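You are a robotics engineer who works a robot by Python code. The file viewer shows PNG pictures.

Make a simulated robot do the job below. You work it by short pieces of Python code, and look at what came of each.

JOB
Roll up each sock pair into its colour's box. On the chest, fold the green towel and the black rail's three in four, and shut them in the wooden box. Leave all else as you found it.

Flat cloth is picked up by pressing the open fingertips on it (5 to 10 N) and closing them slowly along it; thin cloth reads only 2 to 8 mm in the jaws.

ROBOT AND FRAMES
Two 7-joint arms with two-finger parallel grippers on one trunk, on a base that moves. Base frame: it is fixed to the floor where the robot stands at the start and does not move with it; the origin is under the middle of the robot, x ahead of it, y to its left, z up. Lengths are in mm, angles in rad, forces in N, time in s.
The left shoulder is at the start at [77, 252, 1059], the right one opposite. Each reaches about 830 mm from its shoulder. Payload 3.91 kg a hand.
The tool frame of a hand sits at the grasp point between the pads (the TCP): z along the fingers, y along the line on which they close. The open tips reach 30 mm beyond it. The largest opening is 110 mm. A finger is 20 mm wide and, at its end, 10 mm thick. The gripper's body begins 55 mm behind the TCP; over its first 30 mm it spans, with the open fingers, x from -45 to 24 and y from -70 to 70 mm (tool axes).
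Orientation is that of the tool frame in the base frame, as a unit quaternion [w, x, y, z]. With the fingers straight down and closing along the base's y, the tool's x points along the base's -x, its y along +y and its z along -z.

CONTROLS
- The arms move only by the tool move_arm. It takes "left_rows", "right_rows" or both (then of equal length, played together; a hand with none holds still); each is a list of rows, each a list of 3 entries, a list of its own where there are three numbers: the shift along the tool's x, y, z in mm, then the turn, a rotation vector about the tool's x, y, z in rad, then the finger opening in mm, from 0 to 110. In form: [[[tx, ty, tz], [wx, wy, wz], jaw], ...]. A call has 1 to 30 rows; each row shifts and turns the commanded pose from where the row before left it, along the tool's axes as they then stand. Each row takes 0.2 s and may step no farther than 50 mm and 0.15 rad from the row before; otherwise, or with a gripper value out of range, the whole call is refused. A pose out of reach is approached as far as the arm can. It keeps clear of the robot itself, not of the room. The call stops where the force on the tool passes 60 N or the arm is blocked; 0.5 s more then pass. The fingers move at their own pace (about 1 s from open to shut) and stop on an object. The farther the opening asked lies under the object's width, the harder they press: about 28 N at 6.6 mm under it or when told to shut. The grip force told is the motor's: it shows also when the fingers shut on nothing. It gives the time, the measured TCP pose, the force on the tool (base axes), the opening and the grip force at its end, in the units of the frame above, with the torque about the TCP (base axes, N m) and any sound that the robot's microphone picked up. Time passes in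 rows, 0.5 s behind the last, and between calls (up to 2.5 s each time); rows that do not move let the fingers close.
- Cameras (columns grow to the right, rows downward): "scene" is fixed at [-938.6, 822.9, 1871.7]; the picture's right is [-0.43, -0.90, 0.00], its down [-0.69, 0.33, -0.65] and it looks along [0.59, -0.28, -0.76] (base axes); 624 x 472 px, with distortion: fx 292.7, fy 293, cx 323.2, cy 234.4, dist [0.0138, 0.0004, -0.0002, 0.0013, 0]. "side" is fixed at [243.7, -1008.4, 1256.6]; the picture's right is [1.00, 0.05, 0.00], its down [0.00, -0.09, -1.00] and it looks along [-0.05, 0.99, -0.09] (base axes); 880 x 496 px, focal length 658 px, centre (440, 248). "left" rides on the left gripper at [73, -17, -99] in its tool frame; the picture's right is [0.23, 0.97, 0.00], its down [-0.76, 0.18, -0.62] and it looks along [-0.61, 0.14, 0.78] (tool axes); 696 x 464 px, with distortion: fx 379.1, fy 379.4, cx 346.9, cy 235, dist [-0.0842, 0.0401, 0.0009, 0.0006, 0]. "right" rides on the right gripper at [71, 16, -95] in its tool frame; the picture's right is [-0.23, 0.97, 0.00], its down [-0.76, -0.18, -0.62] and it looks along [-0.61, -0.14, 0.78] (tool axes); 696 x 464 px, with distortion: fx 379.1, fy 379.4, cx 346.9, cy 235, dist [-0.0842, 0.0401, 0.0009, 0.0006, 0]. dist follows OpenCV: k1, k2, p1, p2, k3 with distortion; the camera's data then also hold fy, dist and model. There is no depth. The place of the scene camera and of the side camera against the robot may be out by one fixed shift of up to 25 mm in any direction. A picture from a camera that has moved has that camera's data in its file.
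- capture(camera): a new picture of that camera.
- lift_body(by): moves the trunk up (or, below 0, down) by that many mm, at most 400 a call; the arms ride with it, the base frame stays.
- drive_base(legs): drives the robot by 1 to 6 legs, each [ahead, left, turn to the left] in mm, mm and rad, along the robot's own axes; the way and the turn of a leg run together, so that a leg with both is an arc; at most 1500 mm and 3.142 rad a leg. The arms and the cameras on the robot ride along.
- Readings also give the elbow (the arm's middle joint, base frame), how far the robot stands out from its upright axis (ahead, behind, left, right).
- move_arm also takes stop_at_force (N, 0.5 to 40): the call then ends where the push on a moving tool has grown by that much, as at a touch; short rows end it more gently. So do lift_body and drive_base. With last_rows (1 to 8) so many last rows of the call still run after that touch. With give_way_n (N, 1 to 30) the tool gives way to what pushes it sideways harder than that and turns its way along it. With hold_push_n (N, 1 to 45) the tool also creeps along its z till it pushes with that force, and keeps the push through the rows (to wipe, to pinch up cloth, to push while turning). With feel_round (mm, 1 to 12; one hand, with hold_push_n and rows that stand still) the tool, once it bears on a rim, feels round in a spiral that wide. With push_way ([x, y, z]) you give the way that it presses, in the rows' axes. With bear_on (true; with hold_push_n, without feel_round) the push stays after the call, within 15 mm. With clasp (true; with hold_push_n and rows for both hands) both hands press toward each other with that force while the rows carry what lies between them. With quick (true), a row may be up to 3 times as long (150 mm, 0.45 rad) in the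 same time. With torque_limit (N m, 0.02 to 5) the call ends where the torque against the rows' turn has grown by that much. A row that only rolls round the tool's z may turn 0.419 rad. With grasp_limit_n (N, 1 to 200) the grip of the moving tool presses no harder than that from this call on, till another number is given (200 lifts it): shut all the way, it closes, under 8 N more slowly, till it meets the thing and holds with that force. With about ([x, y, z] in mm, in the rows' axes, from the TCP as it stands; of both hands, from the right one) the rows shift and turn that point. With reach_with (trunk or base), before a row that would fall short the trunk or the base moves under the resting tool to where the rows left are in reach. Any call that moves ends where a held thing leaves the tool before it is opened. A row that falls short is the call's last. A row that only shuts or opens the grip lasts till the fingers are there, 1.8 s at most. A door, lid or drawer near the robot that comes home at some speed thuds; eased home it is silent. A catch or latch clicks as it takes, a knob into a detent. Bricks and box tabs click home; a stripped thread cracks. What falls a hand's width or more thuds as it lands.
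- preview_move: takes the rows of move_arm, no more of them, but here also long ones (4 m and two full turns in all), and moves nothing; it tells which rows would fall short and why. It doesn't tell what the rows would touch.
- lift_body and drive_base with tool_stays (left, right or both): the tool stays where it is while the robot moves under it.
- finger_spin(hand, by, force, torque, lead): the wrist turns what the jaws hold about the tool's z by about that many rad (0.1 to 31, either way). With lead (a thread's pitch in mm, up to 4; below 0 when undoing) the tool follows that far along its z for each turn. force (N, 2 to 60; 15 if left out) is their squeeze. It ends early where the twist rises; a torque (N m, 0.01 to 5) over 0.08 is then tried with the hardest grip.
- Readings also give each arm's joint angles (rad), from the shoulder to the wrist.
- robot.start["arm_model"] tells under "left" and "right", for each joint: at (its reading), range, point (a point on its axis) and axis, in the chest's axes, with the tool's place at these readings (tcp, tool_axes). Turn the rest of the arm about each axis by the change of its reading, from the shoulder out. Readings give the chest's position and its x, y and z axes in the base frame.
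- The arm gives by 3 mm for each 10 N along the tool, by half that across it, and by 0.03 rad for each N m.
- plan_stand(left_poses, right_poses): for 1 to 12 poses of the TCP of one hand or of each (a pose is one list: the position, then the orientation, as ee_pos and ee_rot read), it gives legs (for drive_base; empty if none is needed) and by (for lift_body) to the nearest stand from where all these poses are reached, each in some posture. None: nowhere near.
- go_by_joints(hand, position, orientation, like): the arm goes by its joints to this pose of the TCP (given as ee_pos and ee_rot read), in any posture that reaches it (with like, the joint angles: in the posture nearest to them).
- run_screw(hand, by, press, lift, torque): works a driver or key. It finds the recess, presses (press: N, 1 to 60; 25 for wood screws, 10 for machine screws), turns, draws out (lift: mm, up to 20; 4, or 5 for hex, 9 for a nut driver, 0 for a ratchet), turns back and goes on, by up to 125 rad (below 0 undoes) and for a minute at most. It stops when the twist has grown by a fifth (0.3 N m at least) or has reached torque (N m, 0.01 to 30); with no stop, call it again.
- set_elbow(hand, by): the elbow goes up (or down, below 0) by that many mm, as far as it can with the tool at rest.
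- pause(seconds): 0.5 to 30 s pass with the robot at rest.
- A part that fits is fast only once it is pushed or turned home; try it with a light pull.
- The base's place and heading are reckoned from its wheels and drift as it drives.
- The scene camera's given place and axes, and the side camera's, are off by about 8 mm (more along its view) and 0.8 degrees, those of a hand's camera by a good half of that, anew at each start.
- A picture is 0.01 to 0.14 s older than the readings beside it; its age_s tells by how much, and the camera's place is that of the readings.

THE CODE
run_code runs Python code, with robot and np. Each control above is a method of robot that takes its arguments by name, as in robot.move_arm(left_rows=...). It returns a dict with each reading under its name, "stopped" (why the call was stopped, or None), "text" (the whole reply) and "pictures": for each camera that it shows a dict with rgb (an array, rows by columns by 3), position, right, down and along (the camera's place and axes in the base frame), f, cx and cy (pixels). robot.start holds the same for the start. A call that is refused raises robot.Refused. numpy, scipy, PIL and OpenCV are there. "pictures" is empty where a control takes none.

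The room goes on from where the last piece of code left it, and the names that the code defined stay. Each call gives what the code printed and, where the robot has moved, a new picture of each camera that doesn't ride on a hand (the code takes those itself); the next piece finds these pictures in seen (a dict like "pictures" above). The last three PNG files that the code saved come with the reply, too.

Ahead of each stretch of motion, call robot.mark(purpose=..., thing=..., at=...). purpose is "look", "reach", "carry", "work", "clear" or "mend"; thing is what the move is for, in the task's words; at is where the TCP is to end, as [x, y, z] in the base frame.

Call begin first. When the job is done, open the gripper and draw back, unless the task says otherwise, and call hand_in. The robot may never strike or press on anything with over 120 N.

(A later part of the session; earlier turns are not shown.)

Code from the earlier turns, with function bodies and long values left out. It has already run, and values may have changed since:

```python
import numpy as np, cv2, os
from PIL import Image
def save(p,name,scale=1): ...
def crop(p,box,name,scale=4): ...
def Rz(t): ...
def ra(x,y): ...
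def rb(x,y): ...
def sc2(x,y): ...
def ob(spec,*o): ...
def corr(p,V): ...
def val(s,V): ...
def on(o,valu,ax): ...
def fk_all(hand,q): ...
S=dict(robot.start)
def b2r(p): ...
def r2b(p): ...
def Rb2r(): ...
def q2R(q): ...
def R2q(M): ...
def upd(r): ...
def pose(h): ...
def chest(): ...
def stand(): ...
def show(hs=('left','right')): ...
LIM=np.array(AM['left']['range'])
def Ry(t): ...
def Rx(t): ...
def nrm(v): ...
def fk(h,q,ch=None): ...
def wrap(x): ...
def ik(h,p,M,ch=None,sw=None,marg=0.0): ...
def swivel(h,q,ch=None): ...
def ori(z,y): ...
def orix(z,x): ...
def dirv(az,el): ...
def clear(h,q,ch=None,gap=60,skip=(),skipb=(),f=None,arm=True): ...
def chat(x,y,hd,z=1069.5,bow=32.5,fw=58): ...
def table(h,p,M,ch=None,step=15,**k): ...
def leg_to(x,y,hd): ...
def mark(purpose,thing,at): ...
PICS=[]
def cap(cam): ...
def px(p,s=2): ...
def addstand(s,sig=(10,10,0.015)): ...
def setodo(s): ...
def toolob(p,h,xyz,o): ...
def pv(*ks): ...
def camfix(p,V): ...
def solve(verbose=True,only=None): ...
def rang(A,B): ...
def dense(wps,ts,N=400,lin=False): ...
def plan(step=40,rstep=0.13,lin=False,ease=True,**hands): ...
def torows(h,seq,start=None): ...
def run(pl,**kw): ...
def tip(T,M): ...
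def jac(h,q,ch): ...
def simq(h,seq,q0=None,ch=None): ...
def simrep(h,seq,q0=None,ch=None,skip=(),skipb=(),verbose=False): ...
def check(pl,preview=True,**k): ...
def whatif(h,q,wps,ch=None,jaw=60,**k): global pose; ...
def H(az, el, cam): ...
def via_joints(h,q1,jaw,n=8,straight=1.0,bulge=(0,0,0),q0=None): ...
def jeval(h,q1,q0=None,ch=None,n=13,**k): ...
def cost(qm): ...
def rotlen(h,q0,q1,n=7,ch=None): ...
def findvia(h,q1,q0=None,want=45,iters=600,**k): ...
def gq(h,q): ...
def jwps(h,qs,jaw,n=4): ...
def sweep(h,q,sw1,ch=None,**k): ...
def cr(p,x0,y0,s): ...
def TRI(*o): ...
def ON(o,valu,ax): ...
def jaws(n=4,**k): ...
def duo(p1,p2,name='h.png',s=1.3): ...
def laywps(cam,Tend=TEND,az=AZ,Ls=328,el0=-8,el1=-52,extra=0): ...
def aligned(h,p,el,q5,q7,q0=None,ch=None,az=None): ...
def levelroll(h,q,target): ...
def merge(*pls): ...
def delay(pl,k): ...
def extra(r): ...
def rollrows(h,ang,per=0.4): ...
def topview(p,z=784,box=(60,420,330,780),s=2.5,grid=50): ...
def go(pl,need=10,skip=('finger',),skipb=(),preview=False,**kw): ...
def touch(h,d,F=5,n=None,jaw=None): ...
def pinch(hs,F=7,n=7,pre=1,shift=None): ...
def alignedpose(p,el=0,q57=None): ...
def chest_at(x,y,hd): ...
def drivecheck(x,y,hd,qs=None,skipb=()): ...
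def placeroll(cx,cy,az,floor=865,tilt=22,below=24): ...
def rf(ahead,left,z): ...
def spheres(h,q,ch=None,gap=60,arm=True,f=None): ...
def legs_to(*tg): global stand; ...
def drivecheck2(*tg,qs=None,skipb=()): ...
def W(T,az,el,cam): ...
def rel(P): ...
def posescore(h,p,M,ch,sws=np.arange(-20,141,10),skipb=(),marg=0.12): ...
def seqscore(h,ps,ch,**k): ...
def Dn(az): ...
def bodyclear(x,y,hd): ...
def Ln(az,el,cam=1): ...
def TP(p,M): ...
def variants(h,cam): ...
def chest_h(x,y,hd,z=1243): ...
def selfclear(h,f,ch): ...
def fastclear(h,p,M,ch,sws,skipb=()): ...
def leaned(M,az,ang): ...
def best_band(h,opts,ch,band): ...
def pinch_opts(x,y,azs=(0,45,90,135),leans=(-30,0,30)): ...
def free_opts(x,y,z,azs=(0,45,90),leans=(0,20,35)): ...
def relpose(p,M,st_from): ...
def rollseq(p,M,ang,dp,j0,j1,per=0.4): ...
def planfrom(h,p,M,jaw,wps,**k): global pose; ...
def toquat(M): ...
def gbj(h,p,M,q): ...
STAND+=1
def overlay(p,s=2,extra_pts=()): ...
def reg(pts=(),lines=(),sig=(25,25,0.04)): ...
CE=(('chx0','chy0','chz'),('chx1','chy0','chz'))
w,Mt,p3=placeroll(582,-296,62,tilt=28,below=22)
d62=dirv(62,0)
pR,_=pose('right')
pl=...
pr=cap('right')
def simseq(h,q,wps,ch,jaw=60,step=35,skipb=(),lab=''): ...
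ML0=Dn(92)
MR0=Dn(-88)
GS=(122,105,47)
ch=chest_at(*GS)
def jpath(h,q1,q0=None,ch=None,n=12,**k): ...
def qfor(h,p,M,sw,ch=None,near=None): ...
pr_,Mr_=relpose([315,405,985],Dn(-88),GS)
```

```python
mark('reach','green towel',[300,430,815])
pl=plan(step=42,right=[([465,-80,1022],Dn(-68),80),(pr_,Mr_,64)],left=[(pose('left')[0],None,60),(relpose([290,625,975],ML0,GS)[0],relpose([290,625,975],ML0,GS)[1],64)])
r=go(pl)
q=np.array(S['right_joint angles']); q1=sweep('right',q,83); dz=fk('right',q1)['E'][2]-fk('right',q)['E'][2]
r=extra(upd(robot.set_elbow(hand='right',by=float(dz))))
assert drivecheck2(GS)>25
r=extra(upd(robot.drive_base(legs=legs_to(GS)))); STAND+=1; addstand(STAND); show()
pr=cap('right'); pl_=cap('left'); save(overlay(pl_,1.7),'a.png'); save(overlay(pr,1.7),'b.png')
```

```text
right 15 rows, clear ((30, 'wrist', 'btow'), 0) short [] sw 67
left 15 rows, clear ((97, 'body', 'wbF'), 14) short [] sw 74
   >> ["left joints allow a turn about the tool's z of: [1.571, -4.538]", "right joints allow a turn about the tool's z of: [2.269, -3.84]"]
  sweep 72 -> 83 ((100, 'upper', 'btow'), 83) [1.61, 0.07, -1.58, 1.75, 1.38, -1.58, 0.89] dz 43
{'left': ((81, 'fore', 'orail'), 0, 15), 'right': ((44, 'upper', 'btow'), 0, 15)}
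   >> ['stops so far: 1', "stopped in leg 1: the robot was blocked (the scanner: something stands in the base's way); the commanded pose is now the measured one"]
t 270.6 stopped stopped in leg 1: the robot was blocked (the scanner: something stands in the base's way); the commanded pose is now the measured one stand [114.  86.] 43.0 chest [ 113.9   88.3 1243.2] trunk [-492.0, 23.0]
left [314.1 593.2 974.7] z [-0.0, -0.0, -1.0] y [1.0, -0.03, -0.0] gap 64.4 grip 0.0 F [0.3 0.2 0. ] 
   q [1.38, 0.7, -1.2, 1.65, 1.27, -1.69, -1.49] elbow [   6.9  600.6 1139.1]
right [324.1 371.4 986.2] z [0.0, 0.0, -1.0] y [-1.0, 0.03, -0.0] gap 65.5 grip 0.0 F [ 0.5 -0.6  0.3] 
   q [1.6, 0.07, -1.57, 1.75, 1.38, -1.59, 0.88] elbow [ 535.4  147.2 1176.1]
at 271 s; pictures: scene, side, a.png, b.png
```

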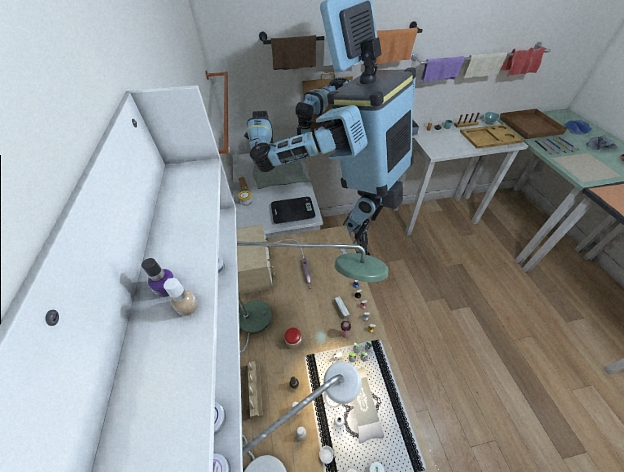

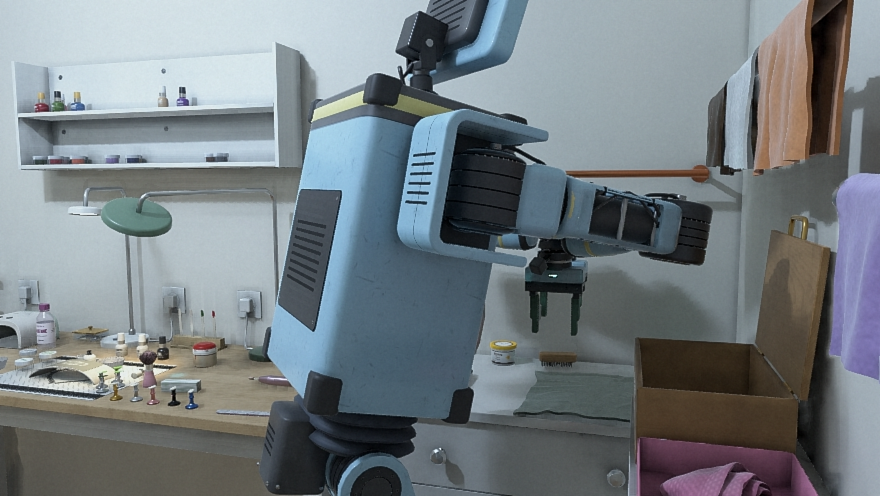

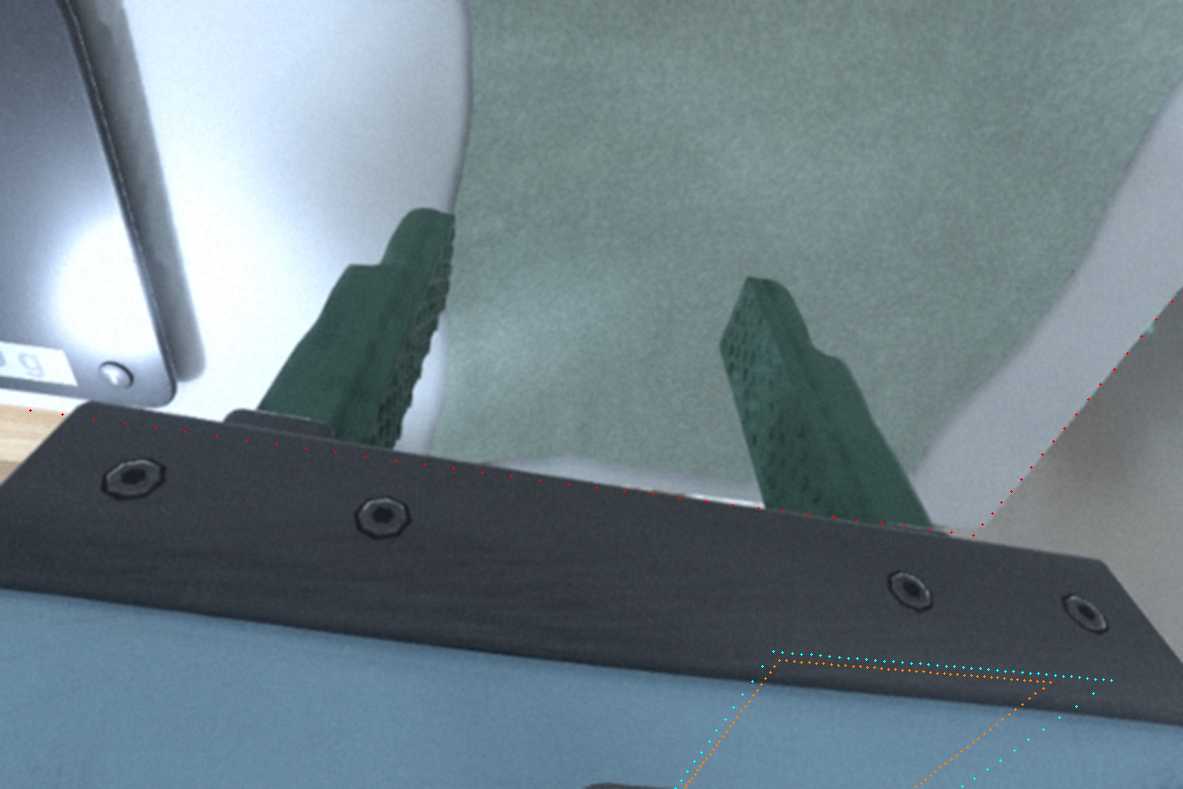

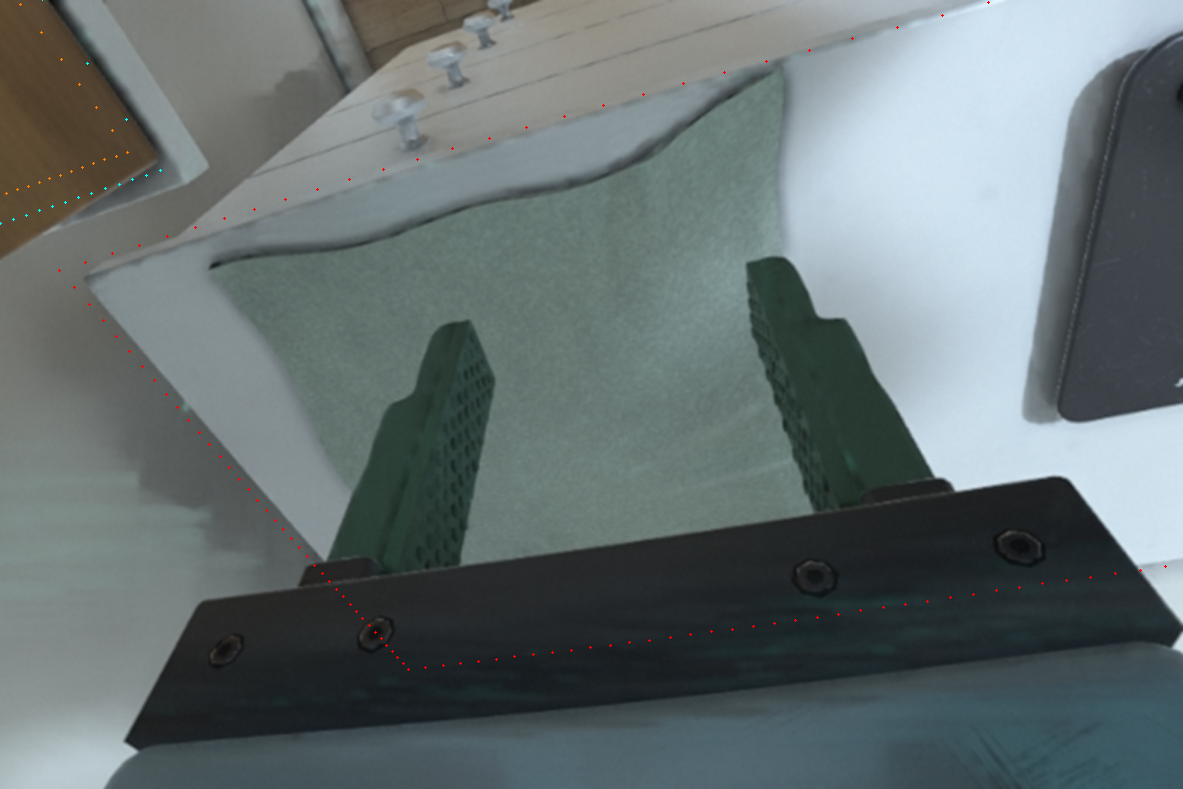

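```python
fl=px(pl_,1.7); fr=px(pr,1.7)
CR=(('chx1','chy0','chz'),('chx1','chy1','chz'))
reg(pts=[(('chx1','chy0','chz'),fr(87,278)),(('bx0','by1','shz'),fr(158,160)),(('t3x','t3y',786),fr(209,267)),(('t1x','t1y',786),fr(783,60))],
    lines=[(*CE,fr(1000,3)),(*CE,fr(500,143)),(*CR,fr(325,555)),(*CR,fl(1183,287)),(*CR,fl(982,525)),(*CE,fl(0,403)),(*CE,fl(740,503))])
save(topview(pl_,z=786,box=(200,330,650,740),s=2),'a.png'); save(topview(pr,z=786,box=(200,330,650,740),s=2),'b.png')
p0=PICS[0]; print([ (p['id'],p['cam'],round(p['S']['time'])) for p in PICS[:12]])
im=np.hstack([cv2.resize(topview(PICS[i],z=800,box=(-80,370,130,630),s=2,grid=1000),(420,520)) for i in (0,2,45,pl_['id'])]); save(im,'c.png')
```

```text
res px [-3.1 -0.  -1.6  0.1  1.1 -0.4  1.1  4.  -0.8  0.3 -1.3  6.3  4.3 -2.2  1.6] stand [114.  86.] 43.0 -> [118.  86.] 42.1
[(0, 'right', 4), (1, 'left', 4), (2, 'right', 7), (3, 'left', 7), (4, 'scene', 7), (5, 'side', 7), (6, 'left', 13), (7, 'left', 22), (8, 'right', 22), (9, 'left', 24), (10, 'right', 24), (11, 'left', 35)]
at 271 s; pictures: a.png, b.png, c.png
```

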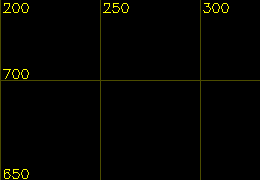

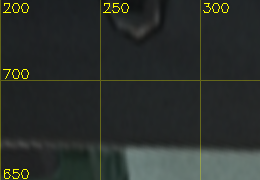

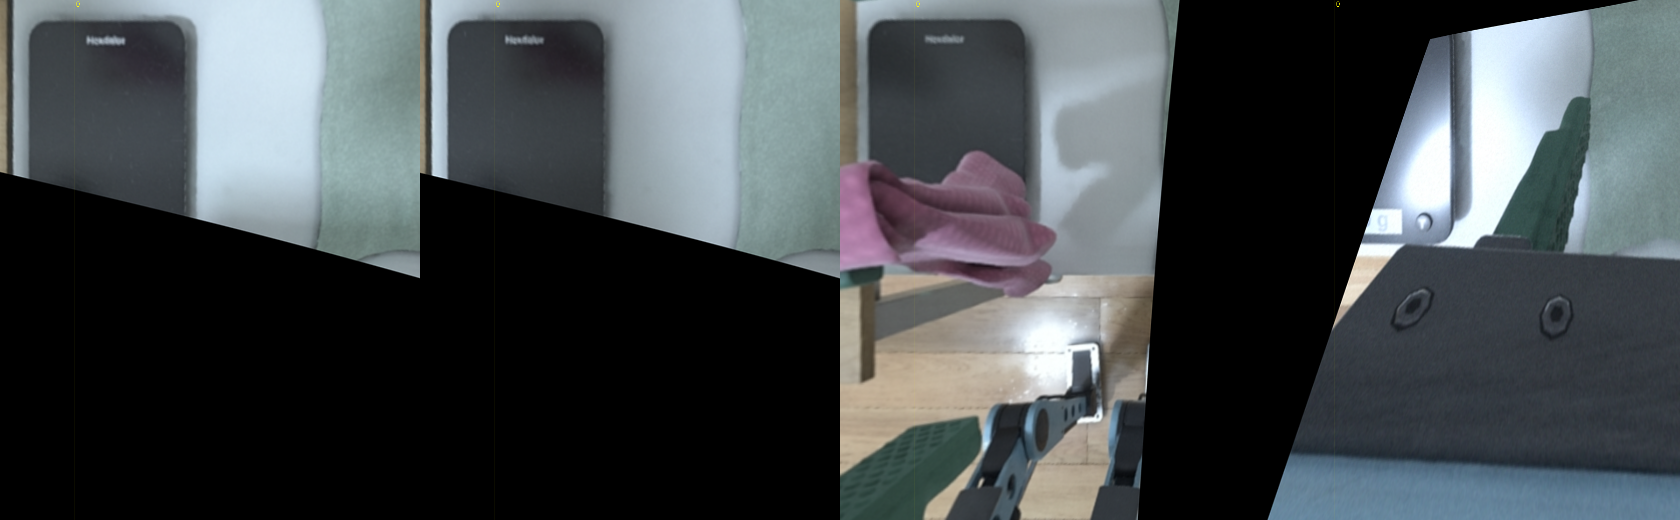

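```python
def tv2(ps,z,box,s=2,name='a.png'): save(np.hstack([topview(p,z=z,box=box,s=s) for p in ps]),name)
tv2([pl_,pr],786,(210,640,340,730),1.9)
tv2([PICS[0],PICS[2]],786,(210,640,340,730),1.9,'b.png')
s0=robot.start['pictures']; print(s0.keys())
im=np.hstack([np.array(Image.fromarray(s0['scene']['rgb']).crop((262,185,325,230)).resize((630,450),Image.BICUBIC)),np.array(Image.fromarray(cap('scene')['rgb']).crop((262,185,325,230)).resize((630,450),Image.BICUBIC))]); save(im,'c.png')
```

```text
dict_keys(['scene', 'right', 'left', 'side'])
at 271 s; pictures: a.png, b.png, c.png
```

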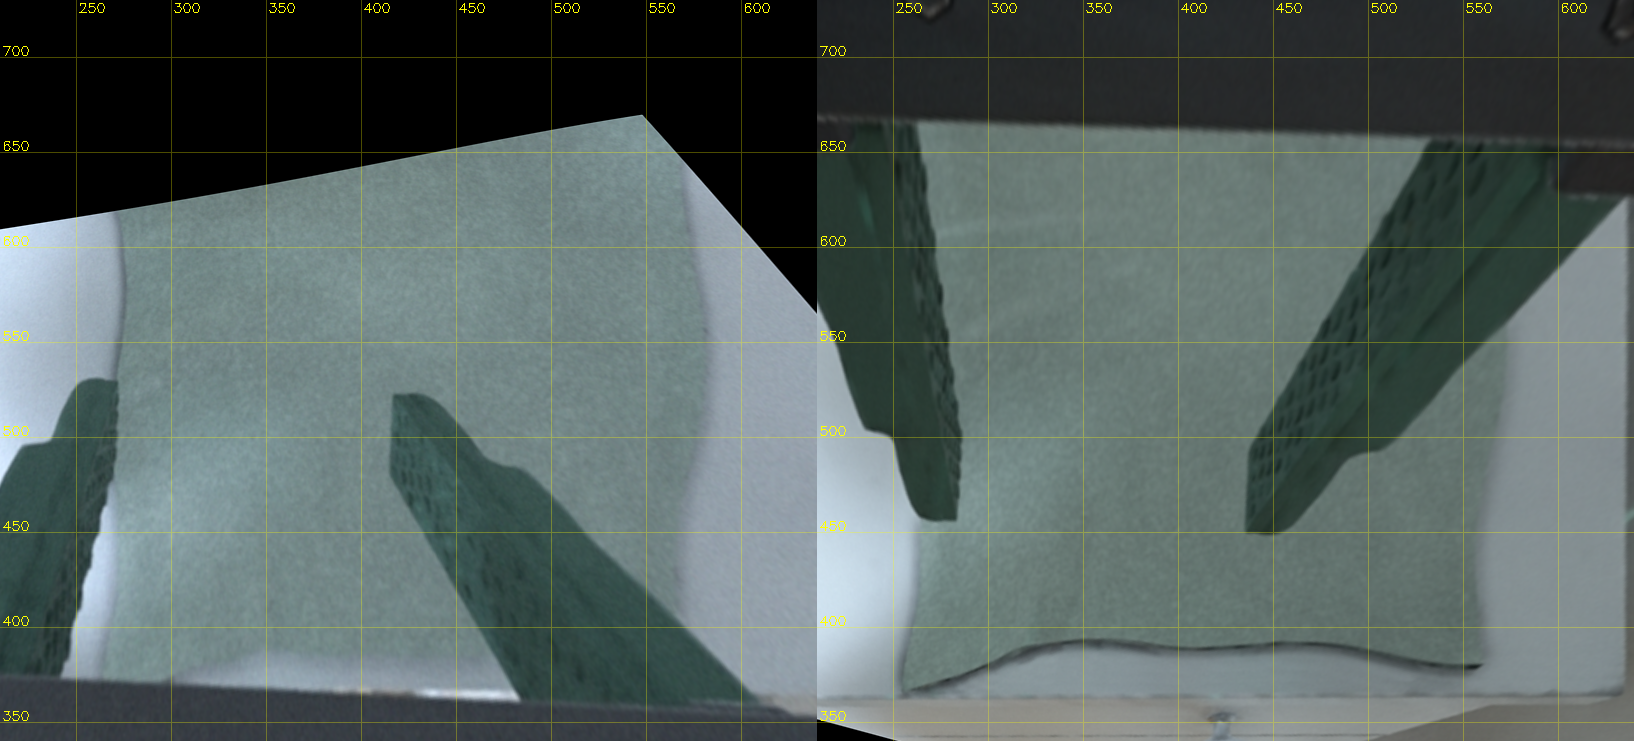

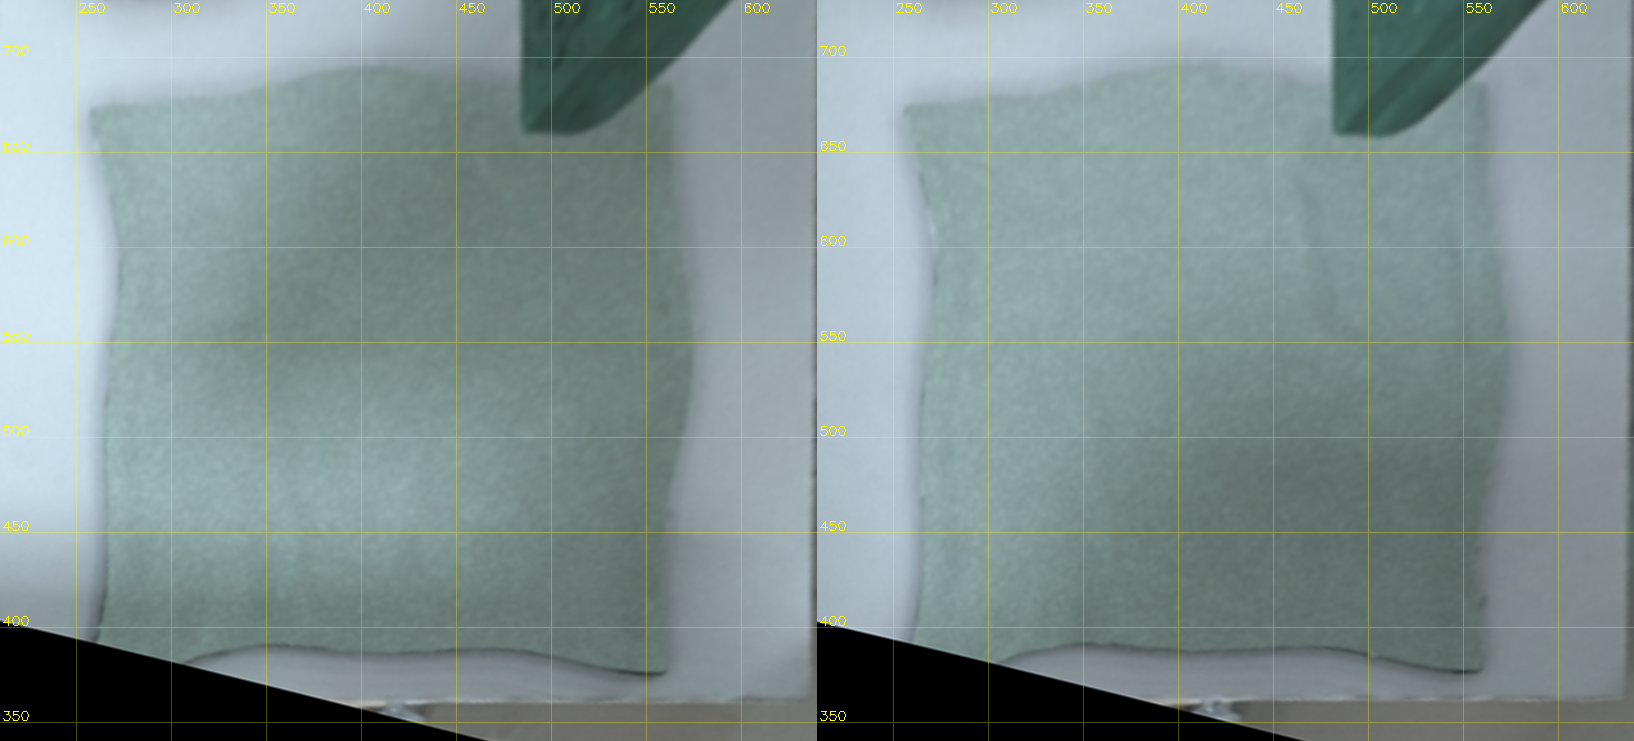

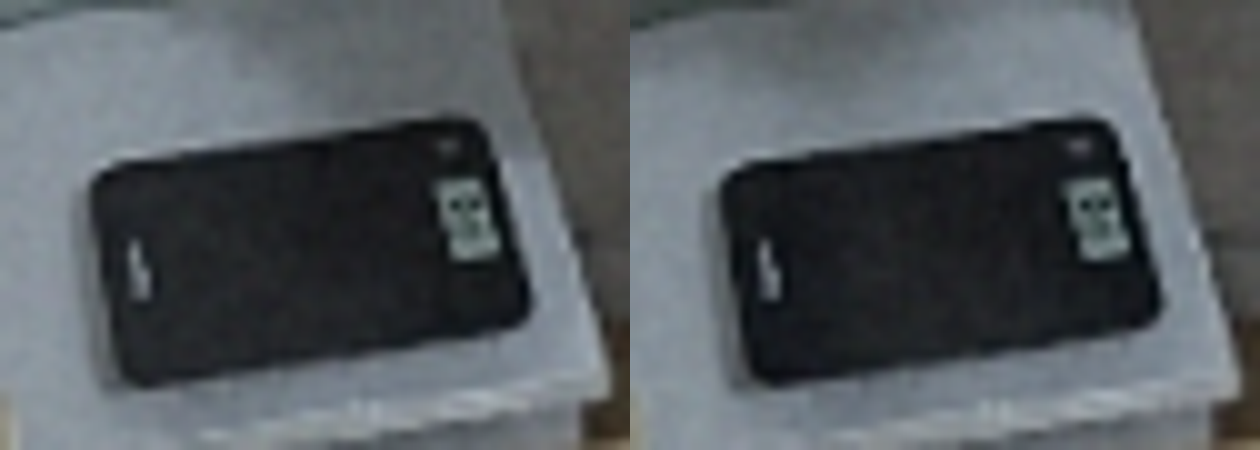

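```python
mark('reach','green towel',[312,428,815])
pl=plan(step=28,right=[([314,424,900],MR0,64),([312,428,850],MR0,64)],left=[([320,630,900],ML0,64),([321,632,850],ML0,64)])
r=go(pl); show()
pr=cap('right'); pl_=cap('left')
def tvtips(p,z,box,s,hs=None):
    im=topview(p,z=z,box=box,s=s,grid=25); h=p['cam']; P,M=pose(h); g_=S[h+'_finger_gap']
    for sg in(-1,1):
        C=np.array([P+M@[x_,sg*(g_/2+y_),30] for x_,y_ in((-10,0),(10,0),(10,10),(-10,10))])
        cv2.polylines(im,[np.int32(np.c_[(C[:,0]-box[0])*s,(box[3]-C[:,1])*s])],True,(255,0,0),1)
    return im
save(np.hstack([tvtips(pl_,786,(220,420,520,720),3.5),tvtips(pr,786,(220,420,340,540),3.5)]),'a.png')
```

```text
right 7 rows, clear ((53, 'upper', 'btow'), 0) short [] sw 82
left 7 rows, clear ((98, 'cam', 'wallY'), 5) short [] sw 76
   >> ["left joints allow a turn about the tool's z of: [1.396, -5.585]", "right joints allow a turn about the tool's z of: [2.618, -3.665]", 'stops so far: 1']
t 272.4 stopped None stand [118.  86.] 42.1 chest [ 118.8   88.5 1242.7] trunk [-492.0, 23.0]
left [321.6 631.5 850.5] z [0.0, -0.0, -1.0] y [1.0, 0.03, 0.0] gap 64.4 grip 0.0 F [0.2 0.4 0.2] 
   q [1.22, 0.65, -1.24, 1.37, 1.14, -1.44, -1.61] elbow [  21.1  582.7 1092.8]
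right [311.4 428.  849.9] z [0.0, 0.0, -1.0] y [-1.0, -0.03, -0.0] gap 65.5 grip 0.0 F [ 0.3 -0.5  0.6] 
   q [1.41, -0.14, -1.74, 1.28, 1.23, -1.37, 0.63] elbow [ 471.9  173.9 1111.1]
at 272 s; pictures: scene, side, a.png
```

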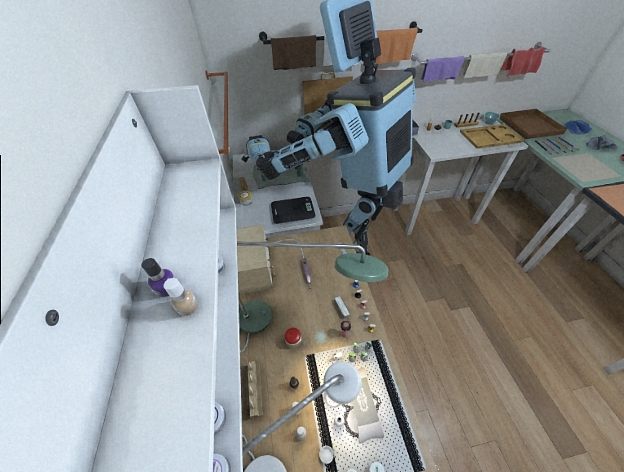

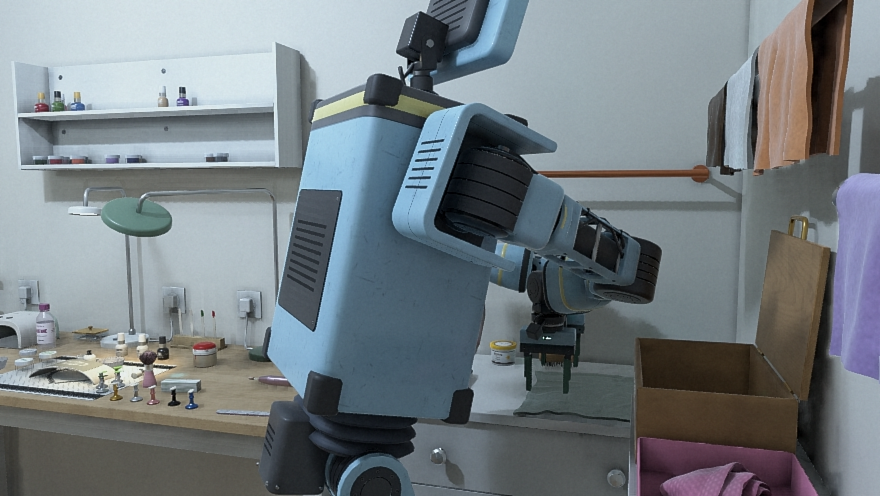

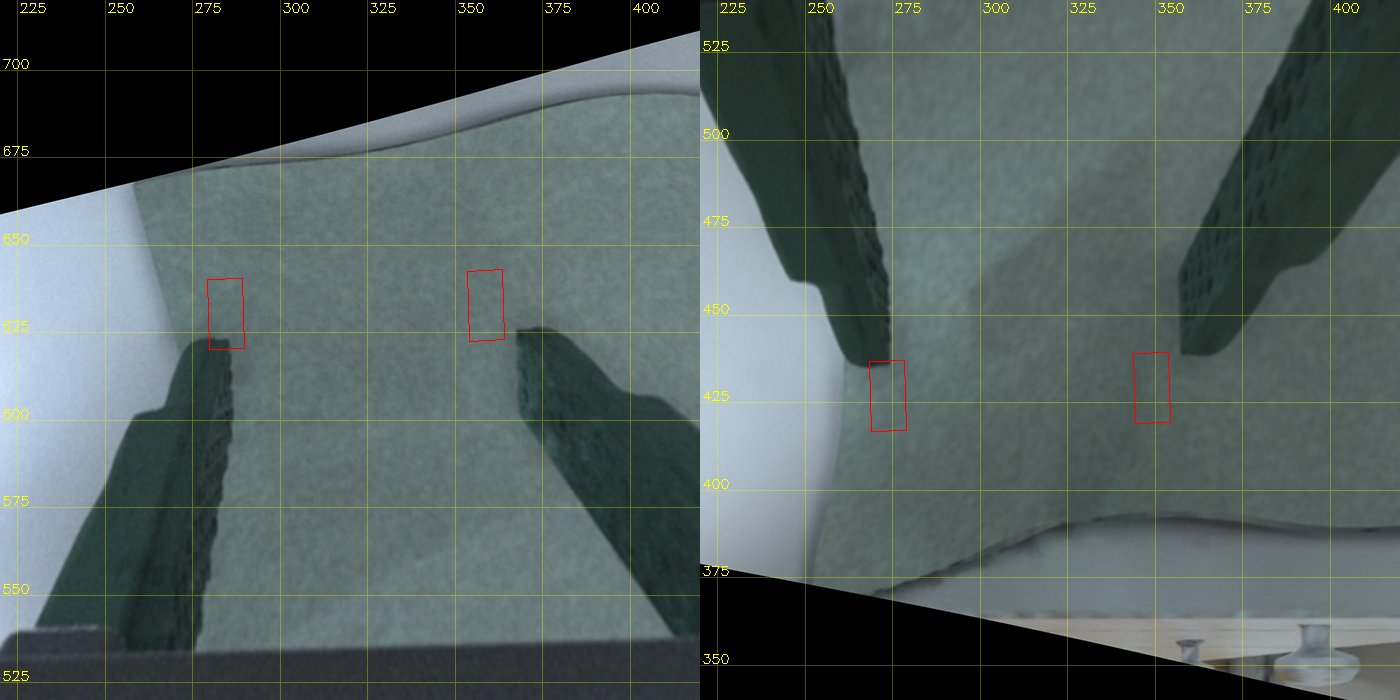

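```python
pl=plan(step=14,right=[([311,428,821],MR0,64)],left=[([317,632,821],ML0,64)])
r=go(pl); print(S['left_wrist_force'],S['right_wrist_force'])
u=dirv(2,0)
r=pinch(['left','right'],F=7,n=7,pre=4,shift={'left':-26*u,'right':-26*u}); show()
pr=cap('right'); pl_=cap('left'); duo(pl_,pr,'b.png',1.2)
```

```text
right 4 rows, clear ((63, 'fore', 'wbL'), 3) short [] sw 81
left 4 rows, clear ((90, 'cam', 'brush'), 3) short [] sw 76
   >> ["left joints allow a turn about the tool's z of: [1.396, -5.585]", "right joints allow a turn about the tool's z of: [2.618, -3.491]", 'stops so far: 1']
[0.4, 0.1, 0.0] [0.3, -0.8, 0.6]
   >> ["left joints allow a turn about the tool's z of: [1.396, -5.585]", "right joints allow a turn about the tool's z of: [2.618, -3.665]", 'stops so far: 1']
t 276.4 stopped None stand [118.  86.] 42.1 chest [ 118.8   87.8 1242.8] trunk [-492.0, 23.0]
left [293.4 631.2 816.7] z [0.0, 0.01, -1.0] y [1.0, 0.03, 0.0] gap 5.5 grip 18.4 F [2.3 0.2 7.4] 
   q [1.14, 0.7, -1.25, 1.4, 1.11, -1.37, -1.61] elbow [  -2.3  581.3 1080.9]
right [286.1 427.2 816.8] z [-0.0, 0.0, -1.0] y [-1.0, -0.04, 0.0] gap 5.1 grip 27.7 F [2.5 0.1 7.1] 
   q [1.33, -0.2, -1.76, 1.2, 1.17, -1.33, 0.63] elbow [ 447.1  177.9 1089.8]
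at 276 s; pictures: scene, side, b.png
```

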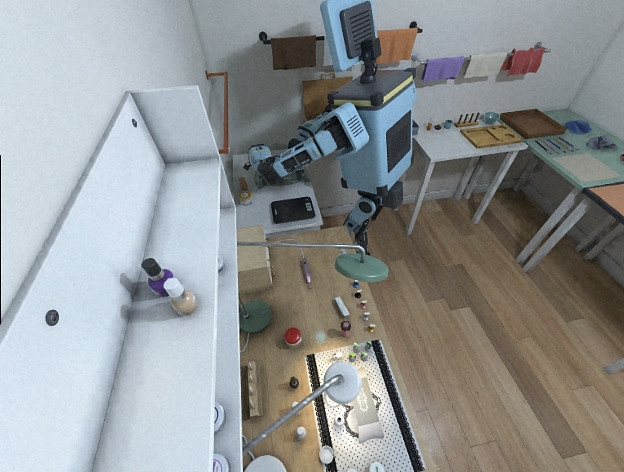

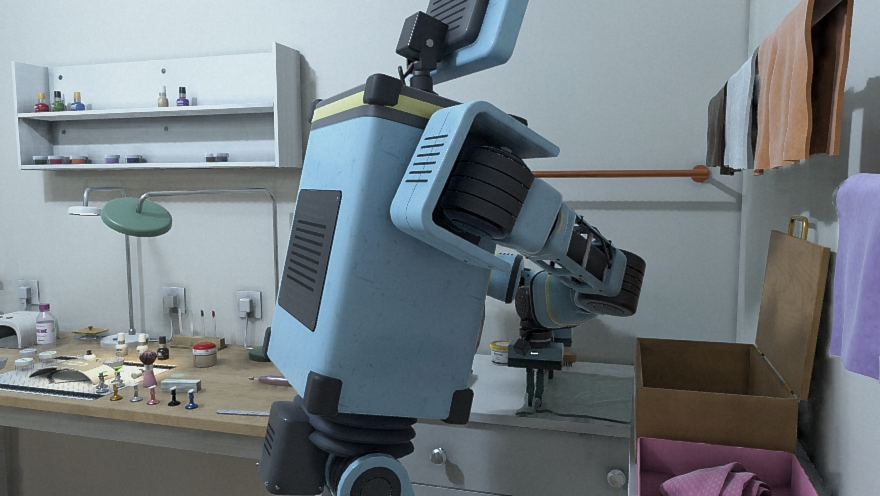

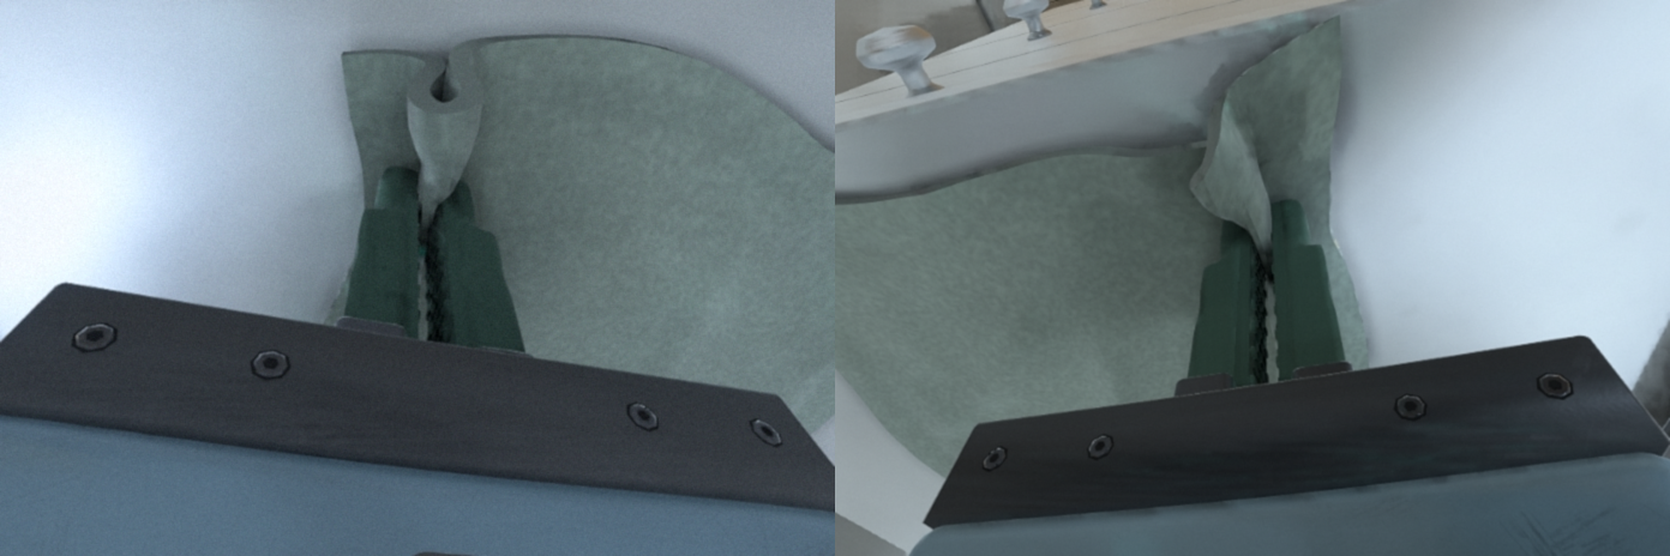

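```python
PL0,_=pose('left'); PR0,_=pose('right')
mark('work','green towel',[430,438,838])
def arcw(P0,M0,pts,u,v,leans=None,laz=90):
    out=[]
    for i,(du,dv,dz) in enumerate(pts):
        M=M0 if leans is None else leaned(M0,laz,leans[i]); T=P0+30*M0[:,2]+du*u+dv*v+[0,0,dz]; out.append((tip(T,M),M,0))
    return out
v=dirv(92,0)
pts=[(8,0,22),(34,1,56),(72,3,80),(104,4,76)]
pl=plan(step=22,left=arcw(PL0,ML0,pts,u,v,[0,2,5,8]),right=arcw(PR0,MR0,pts,u,v))
r=go(pl); show()
pr=cap('right'); pl_=cap('left'); duo(pl_,pr,'b.png',1.2)
tv2([pl_,pr],786,(270,600,340,730),2.2)
```

```text
left 8 rows, clear ((86, 'body', 'jar'), 0) short [] sw 73
right 8 rows, clear ((66, 'upper', 'wbF'), 0) short [] sw 83
   >> ["left joints allow a turn about the tool's z of: [1.396, -5.411]", "right joints allow a turn about the tool's z of: [2.618, -3.491]", 'stops so far: 1']
   off left [-2.4  0.6 -3.5] 0.003
t 278.6 stopped None stand [118.  86.] 42.1 chest [ 118.5   88.5 1243.1] trunk [-492.0, 23.0]
left [394.7 635.2 888.9] z [0.0, 0.14, -0.99] y [1.0, 0.04, 0.01] gap 5.5 grip 18.0 F [ 0.1 -0.5 -0.1] 
   q [1.33, 0.46, -1.26, 1.2, 1.02, -1.5, -1.57] elbow [  90.7  568.3 1109. ]
right [388.7 434.6 890.8] z [0.0, -0.0, -1.0] y [-1.0, -0.03, -0.0] gap 5.1 grip 28.4 F [0.  0.3 0. ] 
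   q [1.48, -0.03, -1.65, 1.28, 1.29, -1.42, 0.48] elbow [ 510.3  156.8 1135.1]
at 279 s; pictures: scene, side, b.png, a.png
```

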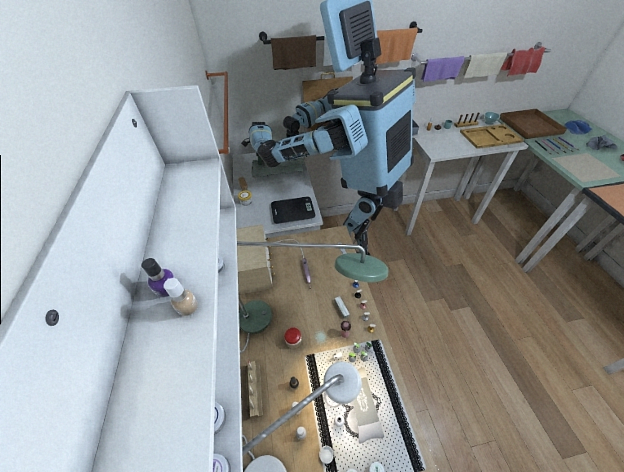

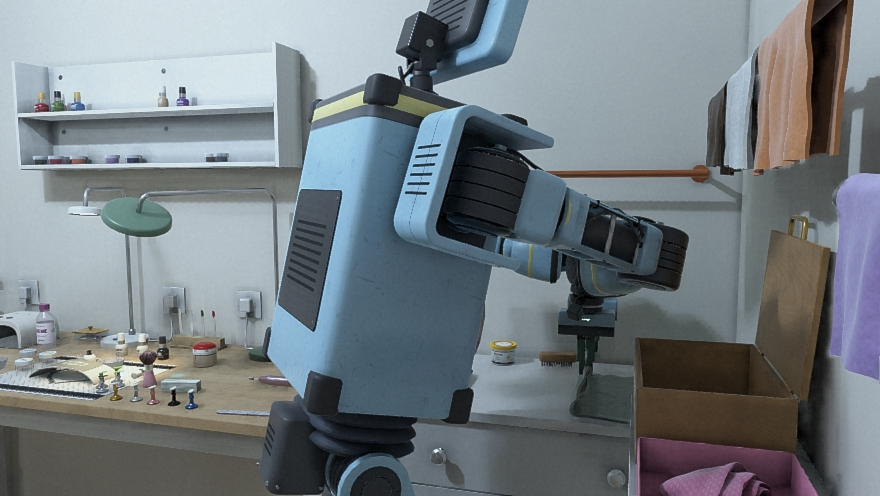

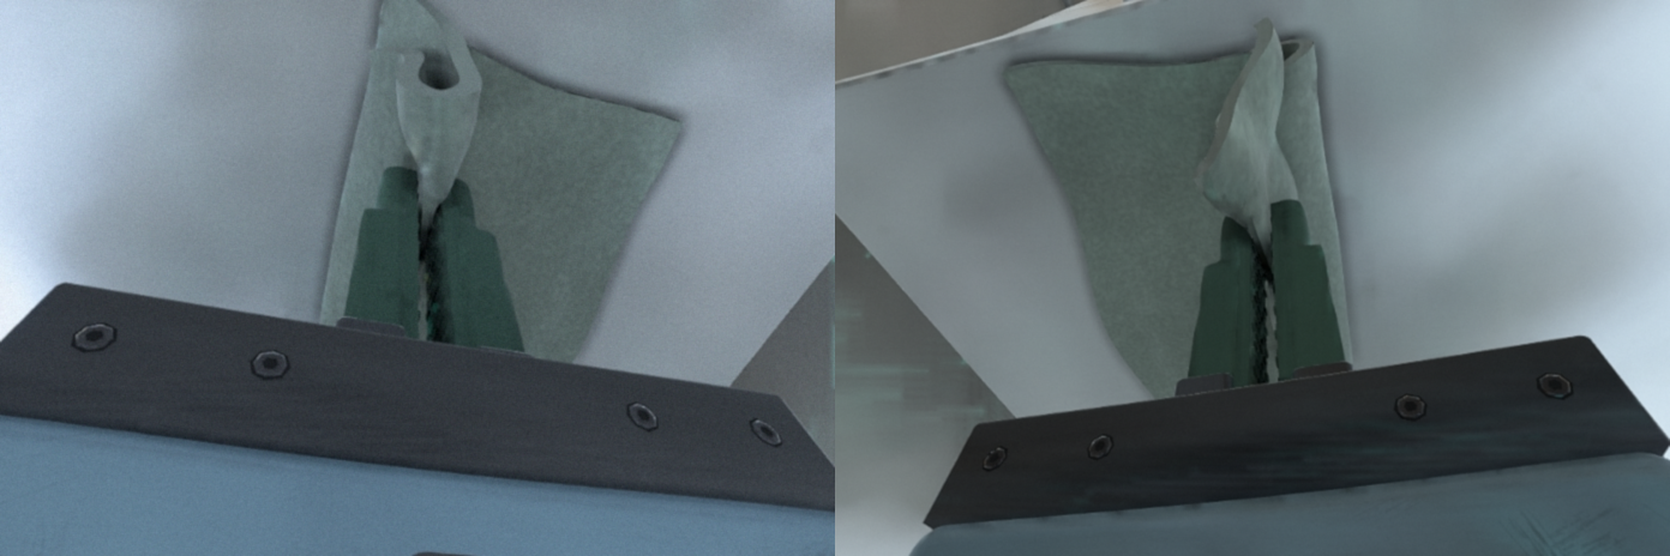

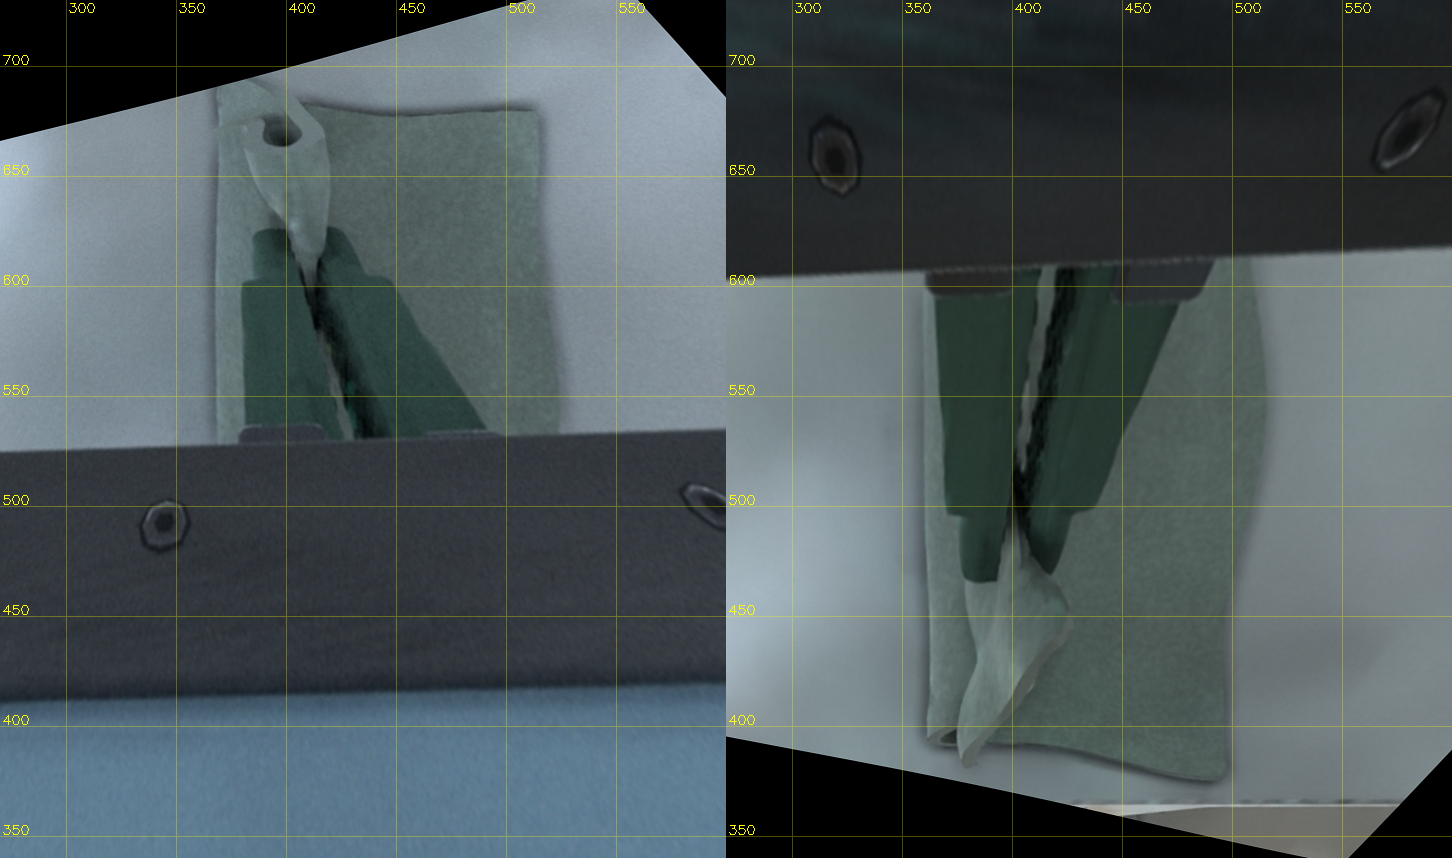

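```python
ML1=leaned(ML0,90,9)
pl=plan(step=16,left=[(tip([418,640,838],ML1),ML1,0),(tip([432,641,802],ML1),ML1,0)],right=[([405,436,868],MR0,0),([417,437,832],MR0,0)])
r=go(pl); show()
pr=cap('right'); pl_=cap('left'); duo(pl_,pr,'b.png',1.2)
ps=cap('side'); crop(ps,(540,340,660,430),'a.png',8)
```

```text
left 6 rows, clear ((100, 'body', 'chest'), 5) short [] sw 72
right 6 rows, clear ((29, 'fore', 'wbF'), 5) short [] sw 83
   >> ["left joints allow a turn about the tool's z of: [1.396, -5.236]", "right joints allow a turn about the tool's z of: [2.793, -3.316]", 'stops so far: 1']
t 280.4 stopped None stand [118.  86.] 42.1 chest [ 118.5   88.3 1243.1] trunk [-492.0, 23.0]
left [431.5 636.1 831.3] z [-0.01, 0.15, -0.99] y [1.0, 0.03, -0.0] gap 5.5 grip 18.0 F [ 0.3 -0.8  0.1] 
   q [1.31, 0.26, -1.29, 0.84, 0.97, -1.35, -1.68] elbow [ 143.8  529.1 1093.1]
right [417.1 437.2 832.3] z [0.0, -0.0, -1.0] y [-1.0, -0.03, -0.0] gap 5.1 grip 28.1 F [-0.1  0.2  1. ] 
   q [1.39, -0.04, -1.67, 1.1, 1.24, -1.33, 0.34] elbow [ 497.7  152.6 1107.2]
at 281 s; pictures: scene, side, b.png, a.png
```

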